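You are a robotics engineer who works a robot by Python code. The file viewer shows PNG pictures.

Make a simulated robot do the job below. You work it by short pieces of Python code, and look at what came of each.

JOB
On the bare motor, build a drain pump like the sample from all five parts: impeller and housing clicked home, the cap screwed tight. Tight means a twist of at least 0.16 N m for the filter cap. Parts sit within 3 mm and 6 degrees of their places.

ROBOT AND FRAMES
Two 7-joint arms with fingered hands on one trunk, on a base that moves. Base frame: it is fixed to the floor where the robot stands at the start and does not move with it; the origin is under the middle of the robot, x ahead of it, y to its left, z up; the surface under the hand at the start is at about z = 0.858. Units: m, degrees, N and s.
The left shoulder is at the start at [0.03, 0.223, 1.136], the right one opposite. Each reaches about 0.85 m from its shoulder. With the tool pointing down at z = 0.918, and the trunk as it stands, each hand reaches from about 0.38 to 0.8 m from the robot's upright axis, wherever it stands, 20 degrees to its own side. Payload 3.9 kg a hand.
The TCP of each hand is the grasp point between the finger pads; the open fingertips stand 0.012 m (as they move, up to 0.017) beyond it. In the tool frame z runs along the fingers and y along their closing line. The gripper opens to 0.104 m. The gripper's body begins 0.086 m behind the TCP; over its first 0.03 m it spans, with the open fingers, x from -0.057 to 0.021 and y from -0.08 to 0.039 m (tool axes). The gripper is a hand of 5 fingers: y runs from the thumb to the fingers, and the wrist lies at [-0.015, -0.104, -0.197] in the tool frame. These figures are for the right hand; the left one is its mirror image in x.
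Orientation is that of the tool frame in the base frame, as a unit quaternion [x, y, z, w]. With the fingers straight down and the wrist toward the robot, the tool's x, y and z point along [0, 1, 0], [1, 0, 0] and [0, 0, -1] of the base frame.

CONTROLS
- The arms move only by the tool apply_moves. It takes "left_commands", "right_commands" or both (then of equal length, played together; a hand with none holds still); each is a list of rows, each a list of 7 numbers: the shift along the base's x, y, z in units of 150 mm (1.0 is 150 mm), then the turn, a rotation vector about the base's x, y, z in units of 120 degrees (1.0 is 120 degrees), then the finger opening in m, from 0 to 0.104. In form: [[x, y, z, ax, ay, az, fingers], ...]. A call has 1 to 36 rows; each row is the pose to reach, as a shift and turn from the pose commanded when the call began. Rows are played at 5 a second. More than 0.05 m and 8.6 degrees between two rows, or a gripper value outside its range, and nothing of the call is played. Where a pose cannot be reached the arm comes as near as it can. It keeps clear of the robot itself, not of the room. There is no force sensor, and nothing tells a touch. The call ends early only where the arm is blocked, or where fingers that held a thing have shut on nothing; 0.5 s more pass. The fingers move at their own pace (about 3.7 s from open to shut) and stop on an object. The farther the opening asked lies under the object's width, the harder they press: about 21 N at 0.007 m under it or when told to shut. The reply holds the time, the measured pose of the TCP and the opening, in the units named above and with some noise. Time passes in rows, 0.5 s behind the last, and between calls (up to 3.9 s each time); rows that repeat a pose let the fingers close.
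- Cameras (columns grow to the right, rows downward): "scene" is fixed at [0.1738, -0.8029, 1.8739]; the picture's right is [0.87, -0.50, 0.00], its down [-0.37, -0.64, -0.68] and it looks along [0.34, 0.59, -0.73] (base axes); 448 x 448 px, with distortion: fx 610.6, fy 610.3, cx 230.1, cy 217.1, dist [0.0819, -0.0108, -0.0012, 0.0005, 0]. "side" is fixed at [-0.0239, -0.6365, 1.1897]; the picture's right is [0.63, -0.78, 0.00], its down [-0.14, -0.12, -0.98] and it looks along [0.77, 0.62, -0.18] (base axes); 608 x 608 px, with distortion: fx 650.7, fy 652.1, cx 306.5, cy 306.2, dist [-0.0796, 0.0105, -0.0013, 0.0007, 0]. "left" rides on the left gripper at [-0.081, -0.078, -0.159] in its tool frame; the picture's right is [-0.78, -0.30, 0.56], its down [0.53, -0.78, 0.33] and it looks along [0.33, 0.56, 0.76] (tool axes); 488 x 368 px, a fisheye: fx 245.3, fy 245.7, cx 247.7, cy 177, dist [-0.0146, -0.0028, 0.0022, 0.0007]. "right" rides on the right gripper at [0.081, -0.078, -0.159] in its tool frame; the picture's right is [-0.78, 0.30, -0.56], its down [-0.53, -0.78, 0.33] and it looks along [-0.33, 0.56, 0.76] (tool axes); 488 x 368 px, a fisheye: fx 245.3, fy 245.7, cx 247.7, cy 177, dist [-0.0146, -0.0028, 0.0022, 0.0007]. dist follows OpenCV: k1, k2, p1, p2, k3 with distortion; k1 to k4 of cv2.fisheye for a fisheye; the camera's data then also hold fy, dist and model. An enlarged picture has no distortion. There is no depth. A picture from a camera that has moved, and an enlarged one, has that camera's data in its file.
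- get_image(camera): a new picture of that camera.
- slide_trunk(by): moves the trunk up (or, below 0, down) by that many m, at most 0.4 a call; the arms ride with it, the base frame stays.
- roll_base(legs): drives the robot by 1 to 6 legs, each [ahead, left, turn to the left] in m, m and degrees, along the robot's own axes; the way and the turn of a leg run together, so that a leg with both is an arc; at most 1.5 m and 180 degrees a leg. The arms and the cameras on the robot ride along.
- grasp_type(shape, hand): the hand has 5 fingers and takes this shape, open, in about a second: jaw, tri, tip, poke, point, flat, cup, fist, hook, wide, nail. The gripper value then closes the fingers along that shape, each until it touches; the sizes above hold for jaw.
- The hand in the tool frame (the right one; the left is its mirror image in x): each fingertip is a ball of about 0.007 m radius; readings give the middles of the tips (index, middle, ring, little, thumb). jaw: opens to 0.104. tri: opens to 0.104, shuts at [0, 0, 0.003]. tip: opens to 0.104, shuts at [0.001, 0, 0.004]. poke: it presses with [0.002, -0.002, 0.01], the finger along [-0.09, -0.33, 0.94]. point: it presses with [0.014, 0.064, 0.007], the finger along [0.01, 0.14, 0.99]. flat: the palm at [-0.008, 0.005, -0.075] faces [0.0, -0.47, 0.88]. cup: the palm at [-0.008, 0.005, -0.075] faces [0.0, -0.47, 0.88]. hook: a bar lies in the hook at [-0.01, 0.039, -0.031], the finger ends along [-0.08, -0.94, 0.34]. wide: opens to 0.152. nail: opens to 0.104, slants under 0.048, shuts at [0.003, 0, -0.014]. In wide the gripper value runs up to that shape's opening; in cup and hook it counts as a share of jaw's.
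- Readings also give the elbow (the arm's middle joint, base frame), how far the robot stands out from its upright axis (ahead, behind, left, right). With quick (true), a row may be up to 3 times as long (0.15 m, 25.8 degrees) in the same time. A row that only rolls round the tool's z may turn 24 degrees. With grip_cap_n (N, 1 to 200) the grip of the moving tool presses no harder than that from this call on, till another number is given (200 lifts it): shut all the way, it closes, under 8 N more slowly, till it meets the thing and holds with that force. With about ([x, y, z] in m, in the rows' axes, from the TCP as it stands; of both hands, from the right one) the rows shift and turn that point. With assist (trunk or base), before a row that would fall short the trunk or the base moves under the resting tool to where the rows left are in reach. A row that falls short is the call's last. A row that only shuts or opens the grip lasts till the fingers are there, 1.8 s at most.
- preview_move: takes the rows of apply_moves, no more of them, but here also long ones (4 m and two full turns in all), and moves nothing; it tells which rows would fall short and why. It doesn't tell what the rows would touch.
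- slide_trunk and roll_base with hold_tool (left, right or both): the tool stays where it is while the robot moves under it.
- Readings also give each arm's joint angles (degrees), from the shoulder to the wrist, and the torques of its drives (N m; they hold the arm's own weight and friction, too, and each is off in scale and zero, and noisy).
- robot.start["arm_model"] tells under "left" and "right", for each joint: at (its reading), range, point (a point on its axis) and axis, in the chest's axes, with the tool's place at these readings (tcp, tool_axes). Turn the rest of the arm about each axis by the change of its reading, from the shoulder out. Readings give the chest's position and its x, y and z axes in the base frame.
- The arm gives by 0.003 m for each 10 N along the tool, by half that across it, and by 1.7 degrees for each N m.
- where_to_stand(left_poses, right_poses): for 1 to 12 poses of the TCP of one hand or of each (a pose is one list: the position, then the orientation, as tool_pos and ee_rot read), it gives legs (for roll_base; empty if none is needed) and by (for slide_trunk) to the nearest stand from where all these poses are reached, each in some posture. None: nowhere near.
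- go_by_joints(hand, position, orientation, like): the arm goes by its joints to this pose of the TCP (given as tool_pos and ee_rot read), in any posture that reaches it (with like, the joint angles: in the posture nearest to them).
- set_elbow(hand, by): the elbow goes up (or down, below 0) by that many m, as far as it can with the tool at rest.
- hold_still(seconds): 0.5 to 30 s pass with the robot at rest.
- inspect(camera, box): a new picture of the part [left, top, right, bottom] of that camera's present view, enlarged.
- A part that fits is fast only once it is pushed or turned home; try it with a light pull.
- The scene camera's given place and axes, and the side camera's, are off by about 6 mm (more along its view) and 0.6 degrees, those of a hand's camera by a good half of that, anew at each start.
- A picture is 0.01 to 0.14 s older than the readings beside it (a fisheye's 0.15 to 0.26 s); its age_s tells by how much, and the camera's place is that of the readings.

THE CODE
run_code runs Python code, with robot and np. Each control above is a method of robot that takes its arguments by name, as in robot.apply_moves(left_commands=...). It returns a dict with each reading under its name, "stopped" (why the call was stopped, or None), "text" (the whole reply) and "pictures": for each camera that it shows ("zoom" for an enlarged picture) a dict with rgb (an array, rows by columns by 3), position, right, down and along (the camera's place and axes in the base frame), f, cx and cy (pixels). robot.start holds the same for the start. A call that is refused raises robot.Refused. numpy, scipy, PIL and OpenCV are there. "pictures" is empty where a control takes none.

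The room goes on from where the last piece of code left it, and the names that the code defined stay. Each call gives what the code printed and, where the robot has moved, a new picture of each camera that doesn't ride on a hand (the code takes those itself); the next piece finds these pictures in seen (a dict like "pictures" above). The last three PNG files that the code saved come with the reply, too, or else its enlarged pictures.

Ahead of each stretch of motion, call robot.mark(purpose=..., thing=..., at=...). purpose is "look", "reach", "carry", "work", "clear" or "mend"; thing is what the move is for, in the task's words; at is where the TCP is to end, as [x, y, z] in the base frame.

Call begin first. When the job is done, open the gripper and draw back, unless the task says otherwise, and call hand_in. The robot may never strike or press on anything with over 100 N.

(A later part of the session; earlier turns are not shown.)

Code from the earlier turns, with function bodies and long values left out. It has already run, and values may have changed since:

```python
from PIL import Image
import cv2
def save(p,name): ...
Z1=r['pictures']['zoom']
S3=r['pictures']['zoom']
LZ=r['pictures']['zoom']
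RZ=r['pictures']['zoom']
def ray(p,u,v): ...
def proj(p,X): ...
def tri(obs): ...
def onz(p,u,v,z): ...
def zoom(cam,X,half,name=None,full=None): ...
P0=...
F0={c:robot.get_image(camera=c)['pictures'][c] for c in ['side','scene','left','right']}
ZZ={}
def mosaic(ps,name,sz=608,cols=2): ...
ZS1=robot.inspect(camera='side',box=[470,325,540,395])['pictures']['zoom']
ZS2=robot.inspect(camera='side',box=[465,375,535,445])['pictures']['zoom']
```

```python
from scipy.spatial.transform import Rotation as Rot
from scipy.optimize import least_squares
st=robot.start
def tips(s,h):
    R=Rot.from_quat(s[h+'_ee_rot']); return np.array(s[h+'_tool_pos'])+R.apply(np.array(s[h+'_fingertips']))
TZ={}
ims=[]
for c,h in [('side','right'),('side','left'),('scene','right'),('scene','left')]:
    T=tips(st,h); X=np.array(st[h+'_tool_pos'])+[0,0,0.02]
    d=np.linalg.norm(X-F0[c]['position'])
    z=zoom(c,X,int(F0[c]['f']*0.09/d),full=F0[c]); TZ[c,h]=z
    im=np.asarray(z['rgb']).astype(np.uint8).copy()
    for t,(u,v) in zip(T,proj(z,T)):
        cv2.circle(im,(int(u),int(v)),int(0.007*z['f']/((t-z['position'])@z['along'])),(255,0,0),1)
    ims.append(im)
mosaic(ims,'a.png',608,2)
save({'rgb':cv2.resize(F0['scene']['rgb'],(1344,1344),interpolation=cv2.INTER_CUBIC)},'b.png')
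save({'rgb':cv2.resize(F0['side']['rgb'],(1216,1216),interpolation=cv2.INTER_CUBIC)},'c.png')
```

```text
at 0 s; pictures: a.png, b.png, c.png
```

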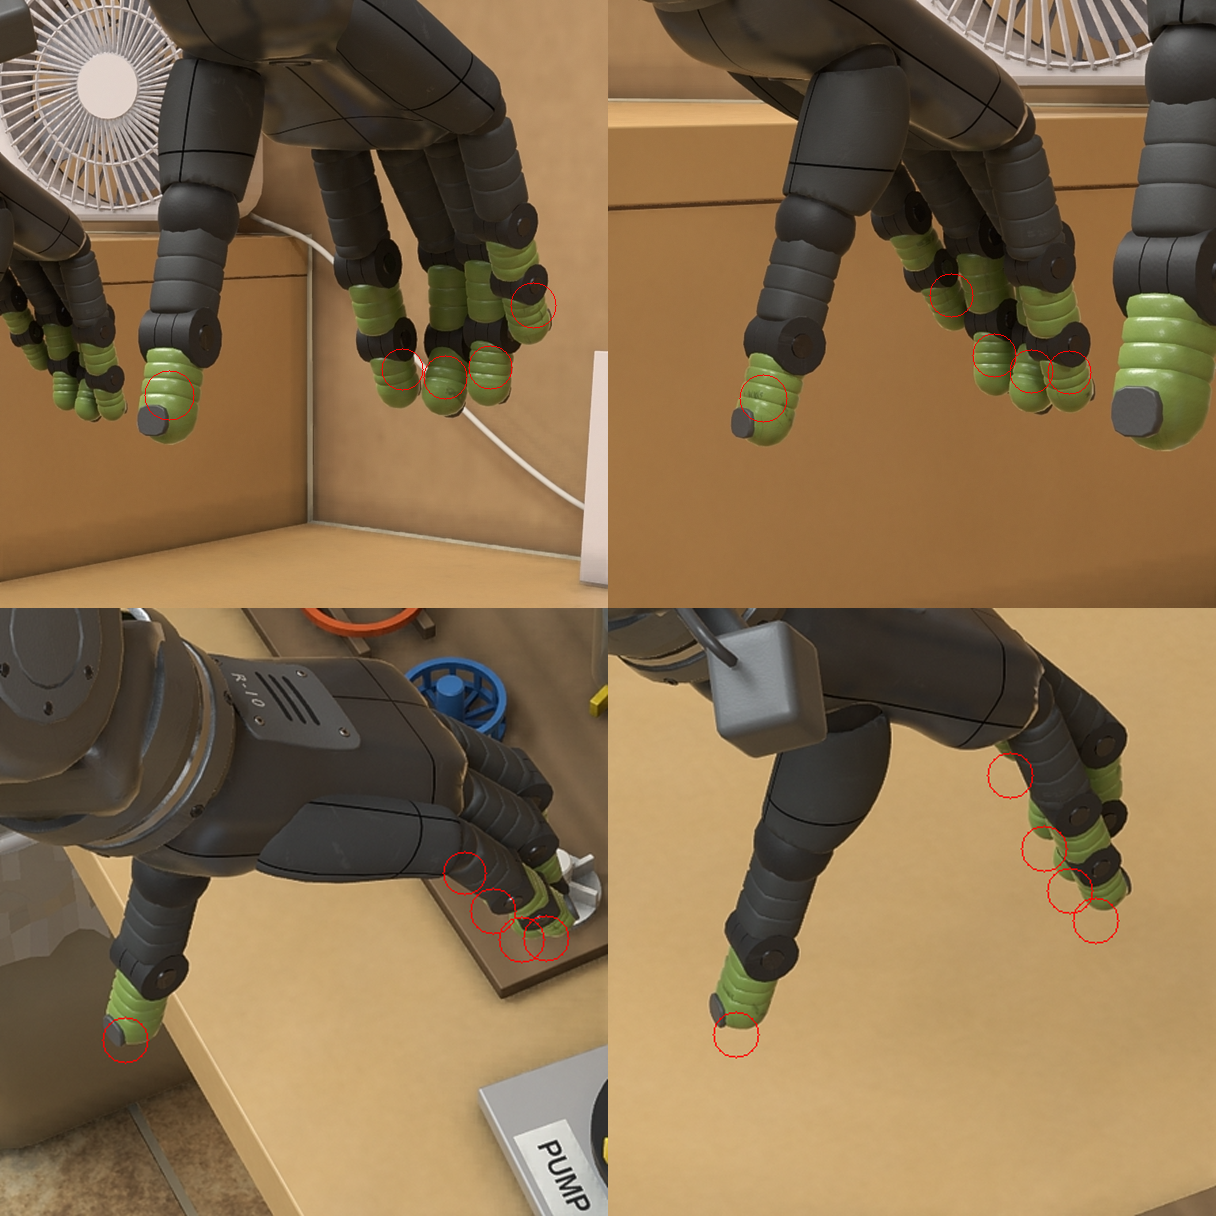

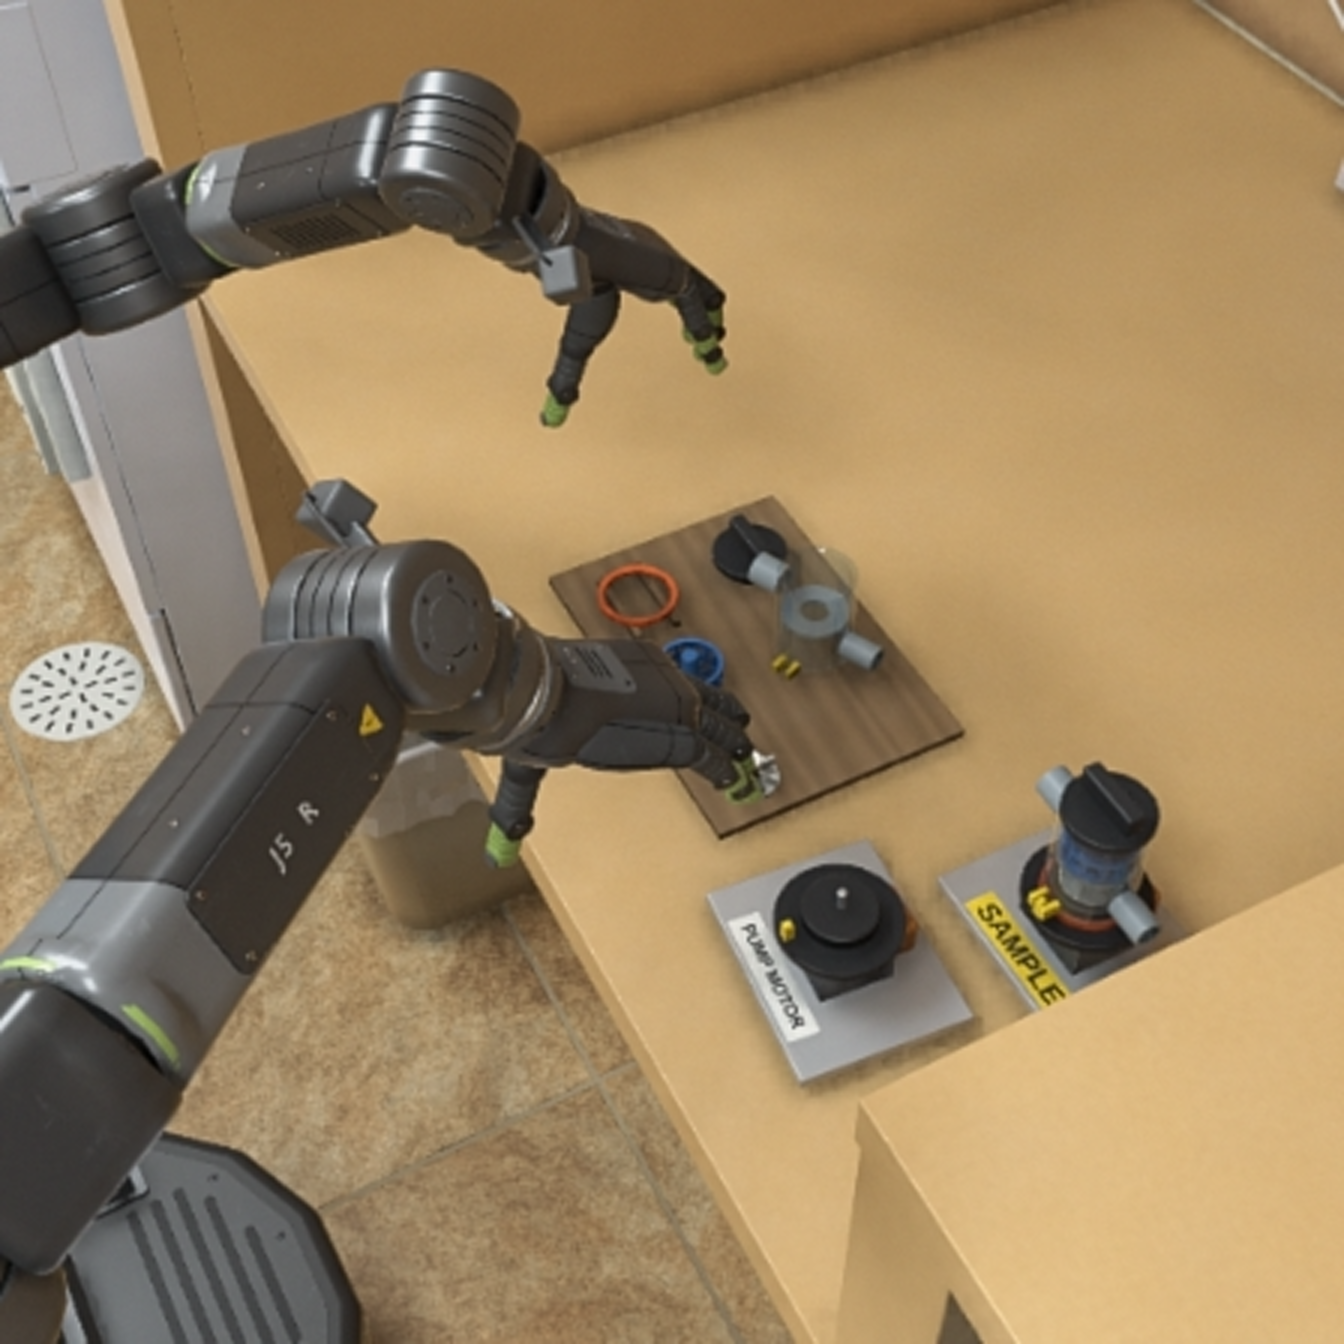

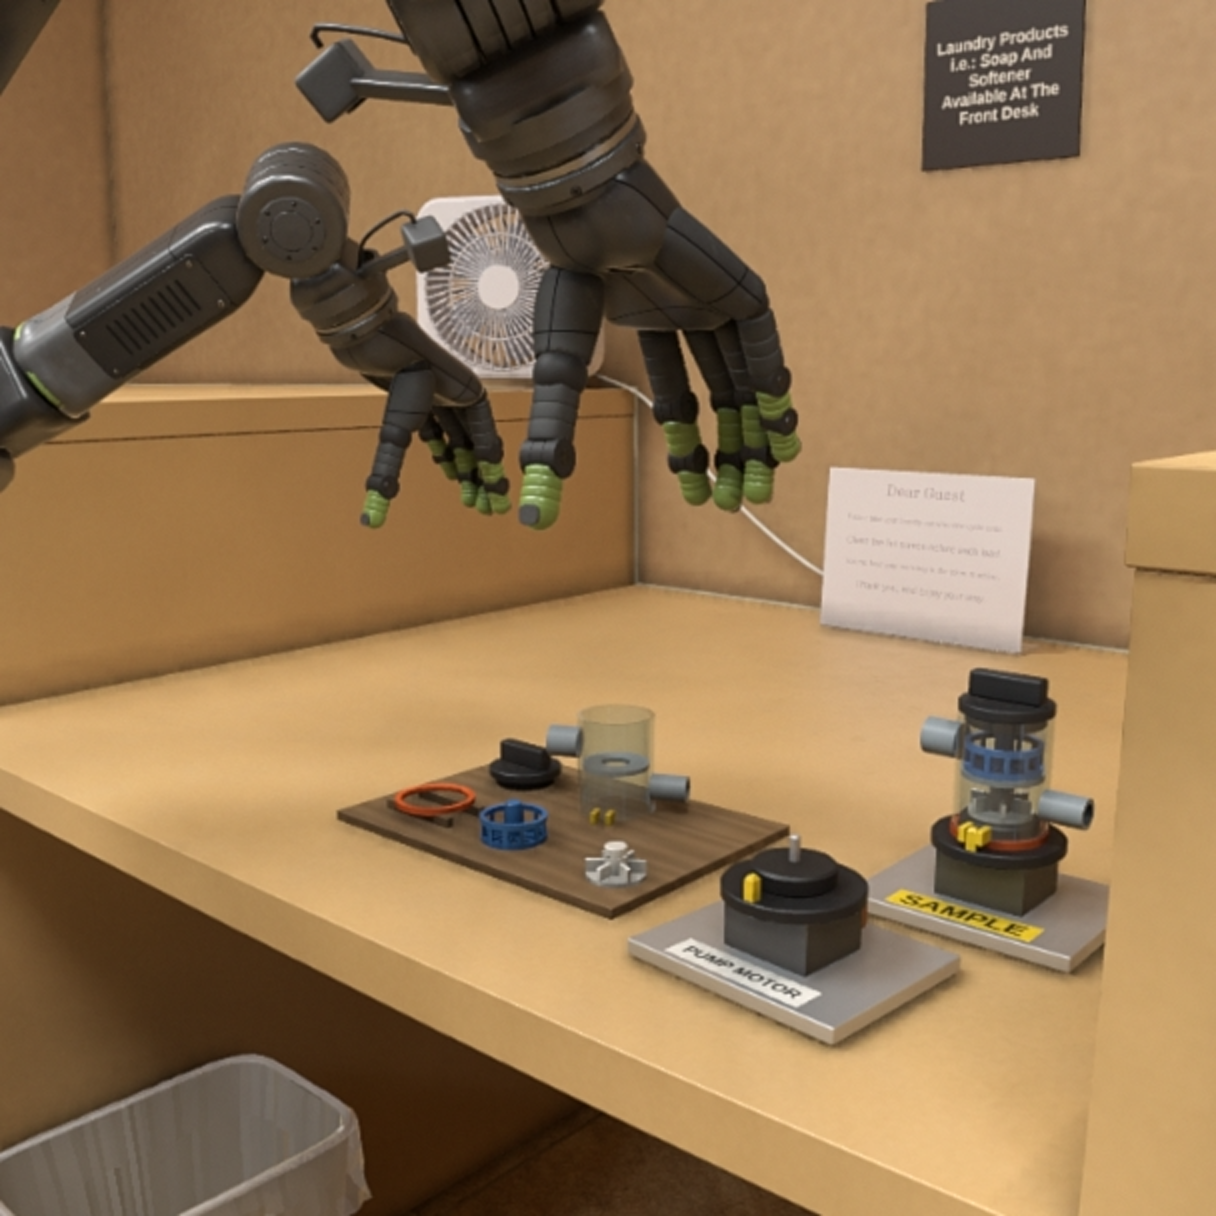

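```python
LM={}
LM['bFL']=tri([(F0['scene'],549/3,578/3),(F0['side'],338/2,811/2),(LZ,82,456),(RZ,23,212)])[0]
LM['bFR']=tri([(F0['scene'],722/3,833/3),(F0['side'],610/2,909/2),(RZ,398,460)])[0]
LM['bBR']=tri([(F0['scene'],963/3,731/3),(F0['side'],789/2,826/2),(F0['left'],383,114),(F0['right'],186,88)])[0]
LM['bBL']=tri([(F0['scene'],772/3,495/3),(F0['left'],261,189),(RZ,246,122)])[0]
LM['pFL']=tri([(F0['scene'],709/3,894/3),(F0['side'],629/2,937/2),(F0['right'],147,169)])[0]
LM['pFR']=tri([(F0['scene'],802/3,1078/3),(F0['side'],832/2,1028/2),(F0['right'],207,219)])[0]
LM['pBR']=tri([(F0['scene'],972/3,1015/3),(F0['side'],958/2,958/2),(F0['right'],233,176)])[0]
LM['cab']=tri([(F0['scene'],862/3,1103/3),(F0['side'],1133/2,463/2)])[0]
LM['cardTL']=tri([(F0['left'],148,33),(F0['side'],830/2,467/2)])[0]
LM['cardBL']=tri([(F0['left'],185,63),(F0['side'],822/2,624/2)])[0]
for k,v in LM.items(): print(k,v)
LZs={}
def grid_im(z,sz=300):
    im=cv2.resize(np.asarray(z['rgb']).astype(np.uint8),(sz,sz),interpolation=cv2.INTER_AREA)
    return im
keys=[]
for c in F0:
    items=list(LM.items())
    if c in('left','right'): items+=[('thumb',tips(st,c)[4]),('index',tips(st,c)[0])]
    for k,X in items:
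        u,v=proj(F0[c],X)[0]; H,W=F0[c]['rgb'].shape[:2]
        if 5<u<W-5 and 5<v<H-5 and (X-F0[c]['position'])@F0[c]['along']>0.05:
            try:
                LZs[c,k]=zoom(c,X,20,full=F0[c]); keys.append((c,k))
            except Exception as e: print(c,k,e)
ims=[]
for c,k in keys:
    im=grid_im(LZs[c,k]); cv2.putText(im,c+' '+k,(5,15),0,0.5,(255,0,0),1); ims.append(im)
print(keys)
mosaic(ims[:16],'a.png',300,4);mosaic(ims[16:32],'b.png',300,4)
if len(ims)>32: mosaic(ims[32:],'c.png',300,4)
```

```text
bFL [0.5826 0.1228 0.8625]
bFR [ 0.5759 -0.1533  0.8585]
bBR [ 0.7684 -0.1656  0.8656]
bBL [0.7669 0.1006 0.8879]
pFL [ 0.5401 -0.1962  0.8646]
pFR [ 0.5169 -0.3456  0.8679]
pBR [ 0.6351 -0.3607  0.8668]
cab [ 0.4363 -0.4967  1.1586]
cardTL [1.4776 0.2059 1.0681]
cardBL [1.475  0.2079 0.8601]
[('side', 'bFL'), ('side', 'bFR'), ('side', 'bBR'), ('side', 'bBL'), ('side', 'pFL'), ('side', 'pFR'), ('side', 'pBR'), ('side', 'cab'), ('side', 'cardTL'), ('side', 'cardBL'), ('scene', 'bFL'), ('scene', 'bFR'), ('scene', 'bBR'), ('scene', 'bBL'), ('scene', 'pFL'), ('scene', 'pFR'), ('scene', 'pBR'), ('scene', 'cab'), ('left', 'bFL'), ('left', 'bFR'), ('left', 'bBR'), ('left', 'bBL'), ('left', 'pFL'), ('left', 'cardTL'), ('left', 'cardBL'), ('left', 'thumb'), ('left', 'index'), ('right', 'bFL'), ('right', 'bFR'), ('right', 'bBR'), ('right', 'bBL'), ('right', 'pFL'), ('right', 'pFR'), ('right', 'pBR'), ('right', 'cab'), ('right', 'thumb'), ('right', 'index')]
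at 0 s; pictures: a.png, b.png, c.png
```

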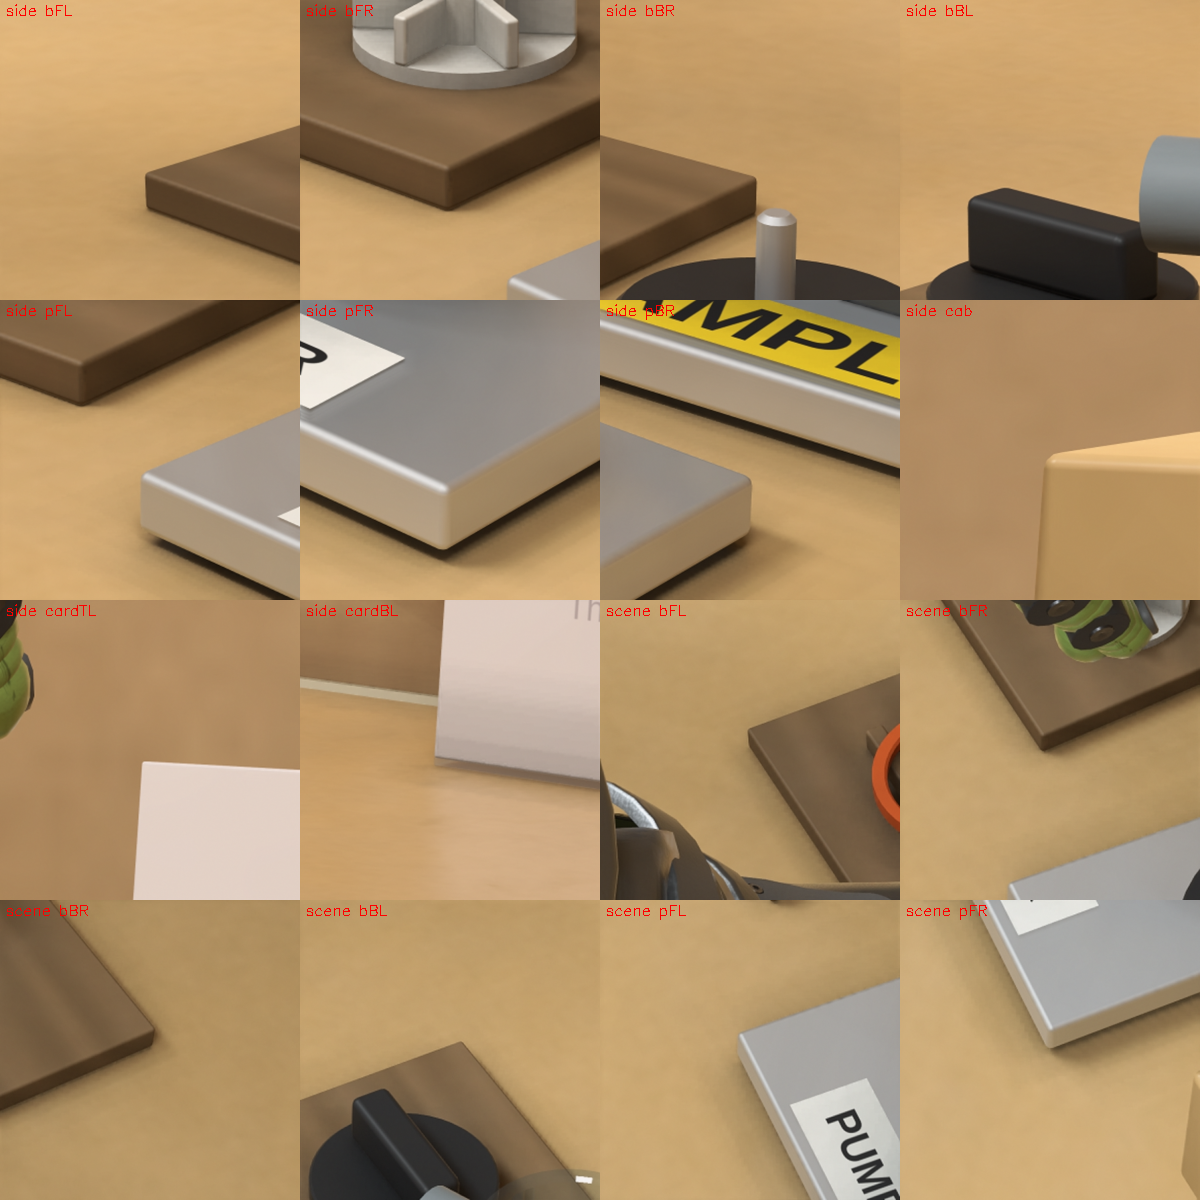

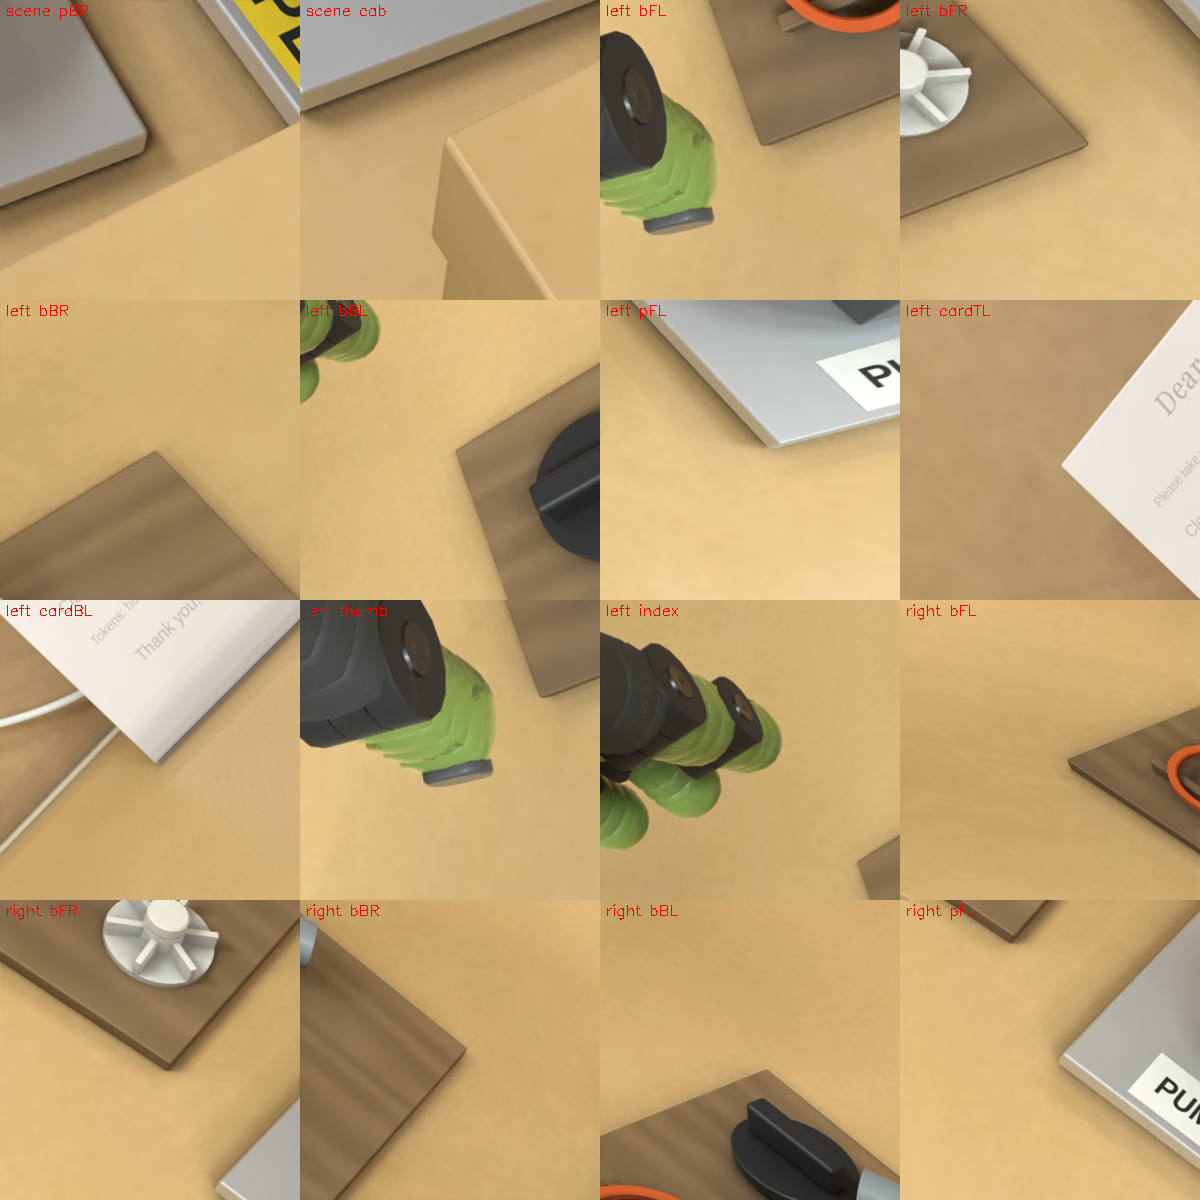

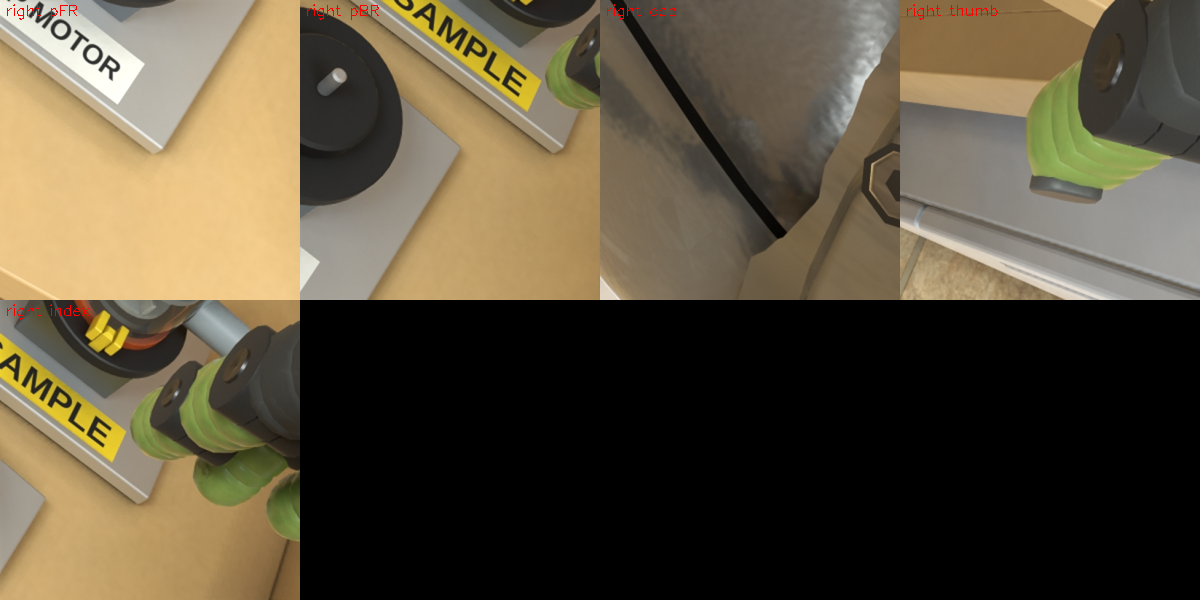

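```python
OBS=[] # (cam, pic, name, u, v, sigma_m)
def ob(c,p,n,u,v,s=0.0003,sz=None):
    if sz: k=p['rgb'].shape[0]/sz; u*=k; v*=k
    OBS.append((c,p,n,u,v,s))
for c,k,n,u,v in [('side','shaft','shaft',299,230),('side','shaft','pin',173,346),('side','imp','imp',294,258),('side','basket','basket',301,262),('side','ring','ring',309.5,315),('side','hous','shelf',303.5,341),('side','hous','lugL',223,527),('side','hous','lugR',282,533),
 ('scene','shaft','shaft',223,161),('scene','shaft','pin',90,235),('scene','basket','basket',221,155),('scene','ring','ring',217.5,171),('scene','hous','shelf',221.5,202),('scene','hous','lugL',123,338),('scene','hous','lugR',159,358),
 ('right','shaft','shaft',307,216),('right','shaft','pin',205,342),('right','imp','imp',268,214),('right','basket','basket',271,216),('right','hous','shelf',276,261),('right','hous','lugL',222,395),('right','hous','lugR',263,411),
 ('left','imp','imp',234,224),('left','basket','basket',240,217),('left','hous','shelf',246,246),('left','hous','lugL',368,365),('left','hous','lugR',397,331)]:
    ob(c,ZZ[c,k],n,u,v)
for c,k,u,v in [('side','bFL',145,174),('side','bFR',149,169),('side','bBR',157,178),('side','pFL',141,174),('side','pFR',146,189),('side','pBR',152,179),('side','cab',148,158),('side','cardTL',142,162),('side','cardBL',135,158),
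 ('scene','bFL',148,130),('scene','bFR',143,137),('scene','bBR',155,129),('scene','bBL',162,142),('scene','pFL',138,135),('scene','pFR',152,130),('scene','pBR',148,132),('scene','cab',147,138),
 ('left','bFL',161,143),('left','bFR',189,143),('left','bBR',156,150),('left','bBL',155,151),('left','pFL',181,144),('left','cardTL',161,165),('left','cardBL',156,164),
 ('right','bFL',168,160),('right','bFR',168,163),('right','bBR',166,148),('right','bBL',167,169),('right','pFL',161,153),('right','pFR',160,151),('right','pBR',162,148)]:
    ob(c,LZs[c,k],k,u,v,0.001 if k[0]=='c' else 0.0005,300)
KNOWN={}
for h in('left','right'):
    for i,t in enumerate(tips(st,h)): KNOWN[h+str(i)]=t
for n,u,v in [('right4',169,417),('right0',399,386),('right1',445,394),('right2',489,384),('right3',530,323)]: ob('side',TZ['side','right'],n,u,v,0.0008,608)
for n,u,v in [('left4',769-608,421),('left0',1069-608,389),('left1',1031-608,392),('left2',995-608,373)]: ob('side',TZ['side','left'],n,u,v,0.0008,608)
ob('scene',TZ['scene','right'],'right4',132,1021-608,0.001,608)
ob('scene',TZ['scene','left'],'left4',742-608,1004-608,0.001,608)
ob('scene',TZ['scene','left'],'left0',1104-608,888-608,0.001,608)
ob('left',LZs['left','thumb'],'left4',145,128,0.001,300);ob('left',LZs['left','index'],'left0',148,140,0.0007,300);ob('left',LZs['left','index'],'left1',89,186,0.0007,300)
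ob('right',LZs['right','thumb'],'right4',178,135,0.001,300);ob('right',LZs['right','index'],'right0',165,128,0.0007,300);ob('right',LZs['right','index'],'right1',226,174,0.0007,300)
CAMS=['side','scene','left','right']
CORR={c:np.zeros(6) for c in CAMS}
def fix(c,p,d=None):
    d=CORR[c] if d is None else d
    R=np.stack([p['right'],p['down'],p['along']],1)
    U,_,Vt=np.linalg.svd(R); R=U@Vt
    R2=R@Rot.from_rotvec(d[3:]).as_matrix()
    q=dict(p); q['position']=np.array(p['position'])+R@d[:3]; q['right'],q['down'],q['along']=R2[:,0],R2[:,1],R2[:,2]
    return q
def BA(verbose=True):
    names=sorted({o[2] for o in OBS if o[2] not in KNOWN})
    X0=[tri([(fix(o[0],o[1]),o[3],o[4]) for o in OBS if o[2]==n])[0] for n in names]
    pre=[]
    for c,p,n,u,v,s in OBS:
        q=fix(c,p,np.zeros(6)); o,d=ray(q,u,v); R=np.stack([q['right'],q['down'],q['along']],1); dc=R.T@d
        e1=np.cross(dc,[0,1,0]);e1/=np.linalg.norm(e1);e2=np.cross(dc,e1)
        pre.append((CAMS.index(c),o,R,np.stack([e1,e2]),n,s))
    def res(x):
        D=x[:24].reshape(4,6); P=dict(zip(names,x[24:].reshape(-1,3))); P.update(KNOWN)
        Rs=Rot.from_rotvec(D[:,3:]).as_matrix()
        r=[]
        for ci,o,R,E,n,s in pre:
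            r+=list(E@(Rs[ci].T@(R.T@(P[n]-o)-D[ci,:3]))/s)
        for i in range(4):
            k=1 if i<2 else 0.55
            r+=list(D[i,:3]/(np.array([.004,.004,.007])*k))+list(D[i,3:]/(np.radians(0.4)*k))
        zs=[P[k][2] for k in('bFL','bFR','bBR','bBL')]; r+=list((zs-np.mean(zs))/0.0002)
        zs=[P[k][2] for k in('pFL','pFR','pBR')]; r+=list((zs-np.mean(zs))/0.0002)
        return np.array(r)
    x0=np.concatenate([np.concatenate([CORR[c] for c in CAMS]),np.ravel(X0)])
    s=least_squares(res,x0,x_scale=0.001,loss='soft_l1',f_scale=2)
    for i,c in enumerate(CAMS): CORR[c]=s.x[6*i:6*i+6]; print(c,CORR[c][:3]*1000,np.degrees(CORR[c][3:]))
    P=dict(zip(names,s.x[24:].reshape(-1,3)))
    C=np.linalg.inv(s.jac.T@s.jac); sd=np.sqrt(np.diag(C))[24:].reshape(-1,3)
    r=res(s.x)
    if verbose:
        for i,n in enumerate(names): print(n,P[n],np.round(sd[i]*1000,2))
    for i,o in enumerate(OBS):
        if np.hypot(*r[2*i:2*i+2])>1.7: print('res',o[0],o[2],r[2*i:2*i+2]*o[5]*1000)
    print('rms',np.sqrt(np.mean(r**2)))
    return P
PT=BA()
```

```text
side [ 0.9467 -5.0461 -2.0369] [ 0.0232 -0.0581  0.078 ]
scene [-1.6695  0.3025  3.9271] [-0.4044 -0.0163  0.1443]
left [ 0.3197  1.5937 -2.529 ] [-0.1521 -0.0609  0.1601]
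right [-3.1342  2.2696  6.5426] [-0.4214 -0.1533 -0.0853]
bBL [0.775  0.109  0.8662] [1.08 1.   0.99]
bBR [ 0.7635 -0.1695  0.8662] [1.1  0.62 0.98]
bFL [0.5764 0.1166 0.8662] [0.69 0.98 0.98]
bFR [ 0.5649 -0.1616  0.8661] [0.73 0.56 0.97]
basket [ 0.6175 -0.0294  0.8935] [0.67 0.59 0.86]
cab [ 0.4289 -0.5001  1.1638] [1.41 1.17 1.13]
cardBL [1.466  0.2107 0.8621] [7.81 3.62 2.78]
cardTL [1.4796 0.2095 1.0694] [8.52 3.79 1.92]
imp [ 0.6074 -0.1309  0.8886] [0.72 0.51 0.89]
lugL [ 0.6793 -0.0537  0.8769] [0.8  0.59 0.93]
lugR [ 0.6837 -0.0644  0.8769] [0.81 0.59 0.93]
pBR [ 0.6285 -0.3641  0.8701] [1.03 0.72 1.  ]
pFL [ 0.5309 -0.2009  0.8701] [0.73 0.55 0.99]
pFR [ 0.511  -0.3481  0.8701] [0.85 0.66 1.  ]
pin [ 0.5434 -0.2777  0.9251] [0.68 0.48 0.86]
ring [0.6215 0.0559 0.879 ] [0.84 0.95 1.  ]
shaft [ 0.5795 -0.2826  0.938 ] [0.71 0.47 0.8 ]
shelf [ 0.7138 -0.0457  0.9036] [0.83 0.59 0.87]
rms 0.5176947110898219
at 0 s; pictures: none, as the robot has not moved
```

```python
def rad(p,u,v,c):  # horizontal distance of ray from vertical axis at c, and z there
    o,d=ray(p,u,v); t=((np.array(c[:2])-o[:2])@d[:2])/(d[:2]@d[:2]); X=o+t*d
    return round(1000*np.cross(d[:2]/np.linalg.norm(d[:2]),X[:2]-c[:2]).item(),2),round(X[2],4)
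def oncyl(p,u,v,c,r,far=False):
    o,d=ray(p,u,v); a=d[:2]@d[:2]; b=(o[:2]-c[:2])@d[:2]; cc=np.sum((o[:2]-c[:2])**2)-r*r
    t=(-b+(1 if far else -1)*np.sqrt(b*b-a*cc))/a; return round((o+t*d)[2],4)
import warnings; warnings.filterwarnings('ignore')
def meas(k,c,name,ul,ur,v,vs,p=None):
    p=fix('side',ZZ['side',k] if p is None else p); a=rad(p,ul,v,c);b=rad(p,ur,v,c); r=(a[0]-b[0])/2000
    print(name,'r %.2f off %.2f'%(r*1000,(a[0]+b[0])/2),[float(oncyl(p,(ul+ur)/2,w,c,r)) for w in vs])
meas('imp',PT['imp'],'imp disc',146.5,441.5,405,[448,468])
meas('imp',PT['imp'],'imp hub',238,350,270,[284,322,410])
print('vane top',rad(fix('side',ZZ['side','imp']),150,324,PT['imp']),rad(fix('side',ZZ['side','imp']),438,333,PT['imp']))
meas('ring',PT['ring'],'ring out',85.5,533.5,320,[389,421])
meas('ring',PT['ring'],'ring in',121,498,320,[378])
meas('basket',PT['basket'],'basket',120,485,335,[390,419,492,520])
meas('basket',PT['basket'],'basket in',144,461,335,[379])
meas('basket',PT['basket'],'basket stem',255,348,270,[282])
meas('hous',PT['shelf'],'hous',151,457,160,[198,573])
meas('hous',PT['shelf'],'hous in',172,434,345,[380,400])
meas('hous',PT['shelf'],'hous hole',247,360,341,[358])
meas('shaft',PT['shaft'],'shaft',283,315,240,[239,309])
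meas('shaft',PT['shaft'],'boss',166,429,325,[364,410])
meas('shaft',PT['shaft'],'boss top',173,421,310,[355])
meas('shaft',PT['shaft'],'flange',77,518,378,[462,495])
cc=tri([(fix('side',ZZ['side','cap']),288,382),(fix('scene',ZZ['scene','cap']),1105-896,646-448),(fix('left',ZZ['left','cap']),1247-976,738-488)]);print(cc)
PT['cap']=cc[0]
meas('cap',PT['cap'],'cap',67,509,395,[449,491])
meas('cap',PT['cap'],'cap plug',104,474,480,[533])
sc=tri([(fix('side',ZS1),290,222),(fix('scene',S3),263,129)]);print(sc); PT['sample']=sc[0]
meas('',PT['sample'],'sample cap',77,504,230,[274,315],ZS1)
meas('',PT['sample'],'sample basket',108,452,400,[437,468,533,562],ZS1)
meas('',PT['sample'],'sample imp',769-608,1054-608,262,[300,320],ZS2)
meas('',PT['sample'],'sample ring',696-608,1120-608,340,[396,429],ZS2)
meas('',PT['sample'],'sample flange',612-608,1205-608,380,[466,511],ZS2)
```

```text
imp disc r 19.96 off -0.11 [0.8698, 0.867]
imp hub r 7.55 off -0.14 [0.8879, 0.8826, 0.8701]
vane top (19.32, np.float64(0.8796)) (-19.58, np.float64(0.8782))
ring out r 29.96 off -0.14 [0.8788, 0.8744]
ring in r 25.21 off -0.09 [0.8787]
basket r 23.95 off -0.13 [0.8845, 0.8806, 0.8707, 0.8669]
basket in r 20.81 off -0.12 [0.8849]
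basket stem r 6.10 off -0.10 [0.8929]
hous r 29.54 off -0.03 [0.9406, 0.8669]
hous in r 25.48 off 0.21 [0.9038, 0.8998]
hous hole r 10.99 off 0.11 [0.9036]
shaft r 3.02 off 0.04 [0.9373, 0.9233]
boss r 24.90 off 0.04 [0.9211, 0.9121]
boss top r 23.46 off 0.19 [0.9223]
flange r 41.80 off 0.02 [0.9092, 0.9028]
(array([0.7168, 0.0506, 0.882 ]), [np.float64(0.4), np.float64(1.0), np.float64(0.7)])
cap r 29.34 off -0.02 [0.8816, 0.876]
cap plug r 24.61 off 0.04 [0.8687]
(array([ 0.7249, -0.344 ,  0.9961]), [np.float64(0.1), np.float64(0.1)])
sample cap r 29.28 off 0.11 [0.9959, 0.9901]
sample basket r 23.73 off 0.13 [0.9708, 0.9663, 0.9568, 0.9526]
sample imp r 19.95 off 0.19 [0.9268, 0.9238]
sample ring r 29.76 off 0.25 [0.9158, 0.9109]
sample flange r 41.65 off 0.20 [0.9099, 0.9032]
at 0 s; pictures: none, as the robot has not moved
```

```python
RD=Rot.from_matrix(np.array([[0,1,0],[1,0,0],[0,0,-1.]]).T)
def Ryaw(a): return Rot.from_euler('z',a,degrees=True)*RD
CMD={h:[np.array(st[h+'_tool_pos'],float),RD,0.104] for h in('left','right')}
def row(h,p,R,g):
    p0,R0,_=CMD[h]
    return [*((np.array(p)-p0)/0.15),*(np.degrees((R*R0.inv()).as_rotvec())/120),float(g)]
def prev(h,poses):
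    return robot.preview_move(**{h+'_commands':[[float(x) for x in row(h,p,Ryaw(a),0.104)] for p,a in poses]})['text']
for n,p,a in [('imp',[0.607,-0.131,0.887],10),('ring',[0.6215,0.056,0.88],25),('hous',[0.714,-0.046,0.93],25),('cap',[0.717,0.05,0.893],5),('cap',[0.717,0.05,0.893],25)]:
    print(n,prev('right',[(np.array(p)+[0,0,0.1],a),(p,a)]))
    print('   ',robot.where_to_stand(right_poses=[[*p,*Ryaw(a).as_quat()]])['text'])
print(prev('right',[([0.5795,-0.2826,1.008],a) for a in (0,30,60,90,120,150)]))
print(prev('right',[([0.5795,-0.2826,1.008],a) for a in (0,-30,-60,-90,-120,-150)]))
# cap bar direction
for c,k,pts in [('left','cap',[(1119-976,743-488),(1136-976,785-488),(1293-976,645-488),(1310-976,685-488)]),('scene','cap',[(1021-896,513-448),(1077-896,499-448)])]:
    print([onz(fix(c,ZZ[c,k]),u,v,0.8975) for u,v in pts])
```

```text
imp right hand would fall short: row 1, 2 (row 1: joint 1, 2 at its end (1 is at the shoulder); short by 0.005 m and 0.0 degrees; another posture of the arm reaches the last pose; with assist the robot looks for a place from which the rows are in reach)
right fingertips at the last pose, as now bent (base frame): [[0.662, -0.115, 0.886], [0.666, -0.132, 0.885], [0.669, -0.148, 0.889], [0.67, -0.164, 0.908], [0.548, -0.141, 0.887]]
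    legs: []
by: 0.0
ring right hand would fall short: row 1, 2 (row 1: joint 1, 2 at its end (1 is at the shoulder); short by 0.17 m and 9.0 degrees; the last pose is in reach with the trunk moved by 0.05 m; with assist the robot looks for a place from which the rows are in reach)
right fingertips at the last pose, as now bent (base frame): [[0.671, 0.086, 0.879], [0.679, 0.071, 0.878], [0.686, 0.055, 0.882], [0.69, 0.041, 0.901], [0.567, 0.031, 0.88]]
    legs: [[0.075, 0.0, 0.0]]
by: 0.0
hous right hand would fall short: row 1, 2 (row 1: joint 1, 2 at its end (1 is at the shoulder); short by 0.141 m and 9.0 degrees; another posture of the arm reaches the last pose; with assist the robot looks for a place from which the rows are in reach)
right fingertips at the last pose, as now bent (base frame): [[0.763, -0.016, 0.929], [0.771, -0.031, 0.928], [0.778, -0.047, 0.932], [0.783, -0.061, 0.951], [0.66, -0.071, 0.93]]
    legs: [[0.15, 0.0, 0.0]]
by: 0.0
cap right hand would fall short: row 1, 2 (row 1: joint 1, 2 at its end (1 is at the shoulder); short by 0.234 m and 2.0 degrees; the last pose is in reach with the trunk moved by -0.25 m; with assist the robot looks for a place from which the rows are in reach)
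right fingertips at the last pose, as now bent (base frame): [[0.773, 0.061, 0.892], [0.776, 0.044, 0.891], [0.777, 0.027, 0.895], [0.777, 0.012, 0.914], [0.657, 0.045, 0.893]]
    legs: [[0.15, 0.0, 0.0]]
by: 0.0
cap right hand would fall short: row 1, 2 (row 1: joint 1, 2 at its end (1 is at the shoulder); short by 0.221 m and 12.0 degrees; the last pose is in reach with the trunk moved by -0.25 m; with assist the robot looks for a place from which the rows are in reach)
right fingertips at the last pose, as now bent (base frame): [[0.766, 0.08, 0.892], [0.774, 0.065, 0.891], [0.781, 0.049, 0.895], [0.786, 0.035, 0.914], [0.663, 0.025, 0.893]]
    legs: [[0.15, 0.0, 0.0]]
by: 0.0
right hand would fall short: row 5, 6 (row 5: joint 1, 2 at its end (1 is at the shoulder); short by 0.002 m and 23.0 degrees; no clear posture reaches the last pose from here; it does with the base 0.1 m ahead and 0.0 to the left; it does with the tool turned by [-15.0, -26.0, 0.0] degrees about the base axes; with assist the robot looks for a place from which the rows are in reach)
right fingertips at the last pose, as now bent (base frame): [[0.525, -0.259, 1.007], [0.533, -0.244, 1.006], [0.542, -0.229, 1.01], [0.551, -0.217, 1.029], [0.63, -0.312, 1.008]]
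right hand would fall short: row 4, 5, 6 (row 4: joint 1, 2 at its end (1 is at the shoulder); short by 0.001 m and 18.0 degrees; no clear posture reaches the last pose from here; it does with the base 0.1 m ahead and 0.0 to the left; it does with the tool turned by [-4.0, -14.0, 0.0] degrees about the base axes; with assist the robot looks for a place from which the rows are in reach)
right fingertips at the last pose, as now bent (base frame): [[0.531, -0.317, 1.007], [0.522, -0.303, 1.006], [0.514, -0.288, 1.01], [0.508, -0.274, 1.029], [0.63, -0.253, 1.008]]
[array([0.7245, 0.0738, 0.8975]), array([0.7131, 0.0742, 0.8975]), array([0.7223, 0.0274, 0.8975]), array([0.7118, 0.0281, 0.8975])]
[array([0.7141, 0.0764, 0.8975]), array([0.725 , 0.0744, 0.8975])]
at 0 s; pictures: scene, side
```

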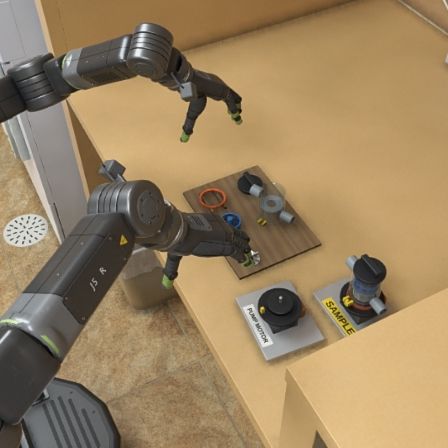

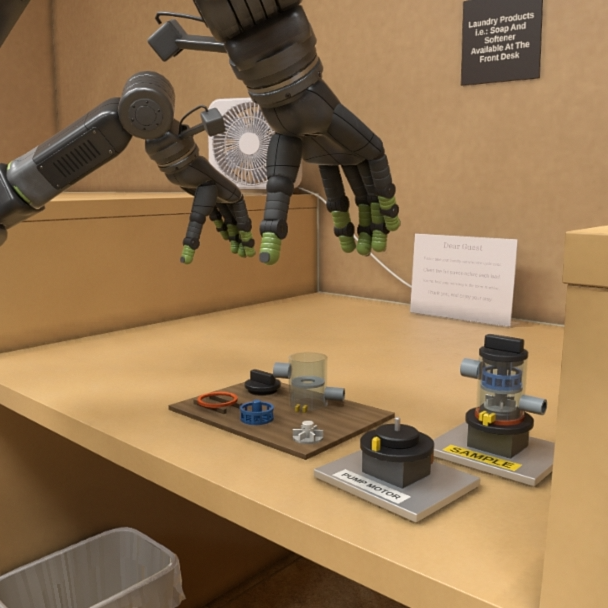

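```python
AM=st['arm_model']
def fk(h,q,s=None,base=(0,0,0)):
    s=st if s is None else s
    m=AM[h]; R=np.eye(3); t=np.zeros(3); pts=[];axs=[]
    for i in range(7):
        a=np.array(m['axis'][i]);a=a/np.linalg.norm(a); p=np.array(m['point'][i])
        pts.append(R@p+t);axs.append(R@a)
        Ri=Rot.from_rotvec(a*np.radians(q[i]-m['at'][i])).as_matrix()
        t=R@(p-Ri@p)+t; R=R@Ri
    C=np.array(s['chest axes']).T; c=np.array(s['chest position'])+base
    return C@(R@np.array(m['tcp'])+t)+c, C@R@np.array(m['tool_axes']).T, np.array(pts)@C.T+c, np.array(axs)@C.T
def ik(h,p,R,q0,s=None,base=(0,0,0),w=2e-5):
    lo,hi=np.array(AM[h]['range']).T; Rm=R.as_matrix(); q0=np.clip(q0,lo+3.01,hi-3.01)
    def f(q):
        P,M,_,_=fk(h,q,s,base)
        return np.concatenate([P-p,0.2*Rot.from_matrix(M@Rm.T).as_rotvec(),w*(q-q0)])
    r=least_squares(f,q0,bounds=(lo+3,hi-3))
    return r.x,np.linalg.norm(r.fun[:6])
sc0=fix('scene',F0['scene']); sd0=fix('side',F0['side'])
print('table edge',onz(sc0,205/3,293/3,0.858),onz(sc0,520/3,845/3,0.858),onz(sc0,810/3,1335/3,0.858))
print('bin',onz(sc0,420/3,930/3,0),'base front',onz(sc0,350/3,1270/3,0.2),onz(sc0,280/3,1170/3,0.2),tri([(sc0,80,392),(fix('right',F0['right']),50,258)]))
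print('wall base',onz(fix('right',F0['right']),320,55,0.858),onz(fix('right',F0['right']),287,180,0.858))
qn=np.array([90,25,50,60,-40,-90,-40.])
for q in ([95.3,11.1,60,72.4,-49.9,-96.9,-49.2],[95.3,11.1,-60,72.4,49.9,-96.9,49.2],[95.3,11.1,60,72.4,-49.9,96.9,-49.2]):
    P,M,pts,_=fk('right',q); print(P,M[:,2],M[:,1],pts[3])
print(fk('right',st['right_joint angles'])[:3])
```

```text
table edge [0.4767 0.6002 0.858 ] [ 0.4455 -0.0954  0.858 ] [ 0.4355 -0.4763  0.858 ]
bin [0.5147 0.4485 0.    ] base front [0.2665 0.0024 0.2   ] [0.2467 0.1299 0.2   ] (array([ 0.2369, -0.0545,  0.5275]), [np.float64(35.2), np.float64(35.2)])
wall base [ 1.5411 -0.535   0.858 ] [ 0.7199 -0.511   0.858 ]
[ 0.5089 -0.5876  1.098 ] [ 0.0022  0.0081 -1.    ] [ 0.9257 -0.3784 -0.001 ] [ 0.3479 -0.3024  1.1529]
[ 0.6113 -0.0347  1.1003] [ 0.0005  0.0002 -1.    ] [1.     0.0011 0.0005] [ 0.3545 -0.2683  1.153 ]
[ 0.2644 -0.5032  1.4577] [-0.8155 -0.1497  0.5591] [0.103  0.913  0.3947] [ 0.3479 -0.3024  1.1529]
(array([ 0.4179, -0.2892,  1.1428]), array([[-0.0012,  1.    ,  0.0002],
       [ 1.    ,  0.0012, -0.0015],
       [-0.0016,  0.0002, -1.    ]]), array([[ 0.0299, -0.1528,  1.1357],
       [ 0.0299, -0.2223,  1.1356],
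       [ 0.0353, -0.3011,  1.1942],
       [ 0.0664, -0.4795,  1.3363],
       [ 0.152 , -0.4312,  1.3464],
       [ 0.3134, -0.3041,  1.3401],
       [ 0.3465, -0.304 ,  1.2961]]))
at 0 s; pictures: none, as the robot has not moved
```

```python
qn=np.array([95.3,20,-60,85,55,-90,49.2])
B=(0.10,0,0)
for n,p,a in [('imp',[0.607,-0.131,0.887],10),('imp up',[0.607,-0.131,0.96],10),('ring',[0.6215,0.056,0.88],30),('hous',[0.714,-0.046,0.93],30),('cap',[0.717,0.05,0.893],-2),('cap up',[0.717,0.05,1.0],-2),('mot',[0.5795,-0.2826,0.92],30),('mot',[0.5795,-0.2826,0.98],0)]:
    q,e=ik('right',np.array(p),Ryaw(a),qn,base=B); print(n,np.round(q),round(e,4),fk('right',q,base=B)[2][3])
for sg in(1,-1):
    q=qn
    for a in range(0,151,30):
        q,e=ik('right',np.array([0.5795,-0.2826,1.008]),Ryaw(sg*a),q,base=B); print(sg*a,np.round(q),round(e,4),fk('right',q,base=B)[2][3])
for tgt,a in (([0.607,-0.131,0.97],10),([0.6215,0.056,0.97],30)):
  q1,e=ik('right',np.array(tgt),Ryaw(a),qn,base=B)
  q0=np.array(st['right_joint angles'])
  for t in np.linspace(0,1,9):
    P,M,pts,_=fk('right',q0+(q1-q0)*t,base=B); print(P,M[:,2],'elbow',pts[3],'wrist',pts[5])
```

```text
imp [ 70.  42. -70. 112.  44. -79.  56.] 0.0 [ 0.3661 -0.4282  1.0377]
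imp up [ 77.  41. -65. 113.  53. -86.  54.] 0.0 [ 0.3798 -0.4245  1.0691]
ring [ 74.  15. -75.  93.  46. -73.  45.] 0.0 [ 0.4338 -0.2899  1.0315]
hous [ 78.  22. -66.  79.  58. -69.  22.] 0.0 [ 0.4311 -0.3287  1.0598]
cap [ 80.   2. -75.  66.  38. -80.  64.] 0.0 [ 0.4492 -0.215   1.0596]
cap up [ 90.   1. -70.  66.  45. -88.  60.] 0.0 [ 0.4576 -0.2099  1.1187]
mot [ 70.  70. -64. 112.  77. -59.  11.] 0.0 [ 0.2514 -0.5239  1.0901]
mot [ 77.  66. -62. 119.  62. -81.  50.] 0.0 [ 0.2768 -0.5138  1.1013]
0 [ 80.  65. -59. 118.  65. -85.  49.] 0.0 [ 0.2835 -0.5111  1.1076]
30 [ 76.  67. -55. 110.  83. -73.  11.] 0.0 [ 0.2678 -0.5184  1.1032]
60 [ 74.  63. -50.  98. 101. -80. -27.] 0.0 [ 0.2889 -0.5061  1.0916]
90 [ 77.  54. -50.  83. 110. -96. -58.] 0.0 [ 0.3307 -0.4774  1.0865]
120 [  84.   46.  -59.   70.  114. -112.  -85.] 0.0 [ 0.3696 -0.4447  1.1059]
150 [ 109.   39. -106.   62.  134. -112. -123.] 0.0 [ 0.3886 -0.4135  1.2013]
0 [ 80.  65. -59. 118.  65. -85.  49.] 0.0 [ 0.2835 -0.5111  1.1076]
-30 [  83.   56.  -62.  118.   54. -106.   79.] 0.0 [ 0.3263 -0.4836  1.1055]
-60 [ 105.   49.  -91.  111.   66. -112.  114.] 0.0 [ 0.3555 -0.4565  1.1806]
-90 [ 119.   39. -112.   98.   86. -112.  142.] 0.0 [ 0.3758 -0.4124  1.2415]
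-120 [ 123.   30. -123.   84.  106. -112.  162.] 0.0 [ 0.3902 -0.3738  1.2666]
-150 [ 126.   20. -144.   66.  133. -109.  169.] 0.0169 [ 0.402  -0.324   1.2889]
[ 0.5179 -0.2892  1.1428] [ 0.0002 -0.0015 -1.    ] elbow [ 0.1664 -0.4795  1.3363] wrist [ 0.4134 -0.3041  1.3401]
[ 0.5145 -0.3591  1.1281] [ 0.0344  0.0737 -0.9967] elbow [ 0.1371 -0.5144  1.2851] wrist [ 0.4022 -0.3721  1.3212]
[ 0.5123 -0.3994  1.0929] [ 0.0424  0.1572 -0.9867] elbow [ 0.1272 -0.538   1.2256] wrist [ 0.3991 -0.4183  1.285 ]
[ 0.519  -0.4068  1.0482] [ 0.0265  0.2348 -0.9717] elbow [ 0.1382 -0.5491  1.1653] wrist [ 0.4094 -0.4371  1.2409]
[ 0.5357 -0.3831  1.0057] [-0.0088  0.2877 -0.9577] elbow [ 0.1691 -0.5474  1.1122] wrist [ 0.4328 -0.4265  1.1997]
[ 0.5582 -0.3345  0.9748] [-0.0518  0.2976 -0.9533] elbow [ 0.2156 -0.5329  1.073 ] wrist [ 0.4632 -0.388   1.1702]
[ 0.5804 -0.2701  0.9594] [-0.0819  0.2522 -0.9642] elbow [ 0.2715 -0.5065  1.0526] wrist [ 0.4915 -0.3261  1.1569]
[ 0.5974 -0.1994  0.9589] [-0.0726  0.1495 -0.9861] elbow [ 0.3295 -0.4695  1.053 ] wrist [ 0.508  -0.2485  1.1581]
[ 0.607 -0.131  0.97 ] [-0. -0. -1.] elbow [ 0.3817 -0.4235  1.0736] wrist [ 0.5067 -0.1639  1.1673]
[ 0.5179 -0.2892  1.1428] [ 0.0002 -0.0015 -1.    ] elbow [ 0.1664 -0.4795  1.3363] wrist [ 0.4134 -0.3041  1.3401]
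[ 0.5243 -0.3694  1.129 ] [ 0.0623  0.1367 -0.9887] elbow [ 0.1374 -0.5227  1.2677] wrist [ 0.4067 -0.3932  1.3179]
[ 0.5333 -0.4103  1.0834] [ 0.0825  0.2743 -0.9581] elbow [ 0.1358 -0.5462  1.1889] wrist [ 0.4124 -0.4507  1.2673]
[ 0.555  -0.4024  1.025 ] [ 0.0562  0.3935 -0.9176] elbow [ 0.1629 -0.5481  1.1131] wrist [ 0.4393 -0.4655  1.2058]
[ 0.587  -0.3473  0.9746] [-0.0117  0.4675 -0.8839] elbow [ 0.2144 -0.5285  1.0529] wrist [ 0.484  -0.4337  1.1535]
[ 0.6183 -0.2568  0.9457] [-0.0981  0.4692 -0.8776] elbow [ 0.2809 -0.4888  1.0177] wrist [ 0.5327 -0.3592  1.1254]
[ 0.6367 -0.1484  0.9402] [-0.1587  0.3833 -0.9099] elbow [ 0.3501 -0.432   1.0118] wrist [ 0.5667 -0.253   1.1252]
[ 0.6368 -0.0397  0.9513] [-0.1392  0.2161 -0.9664] elbow [ 0.409 -0.362  1.034] wrist [ 0.5705 -0.1308  1.1446]
[0.6215 0.056  0.97  ] [-0.  0. -1.] elbow [ 0.4471 -0.2838  1.0775] wrist [ 0.5385 -0.0093  1.1673]
at 0 s; pictures: none, as the robot has not moved
```

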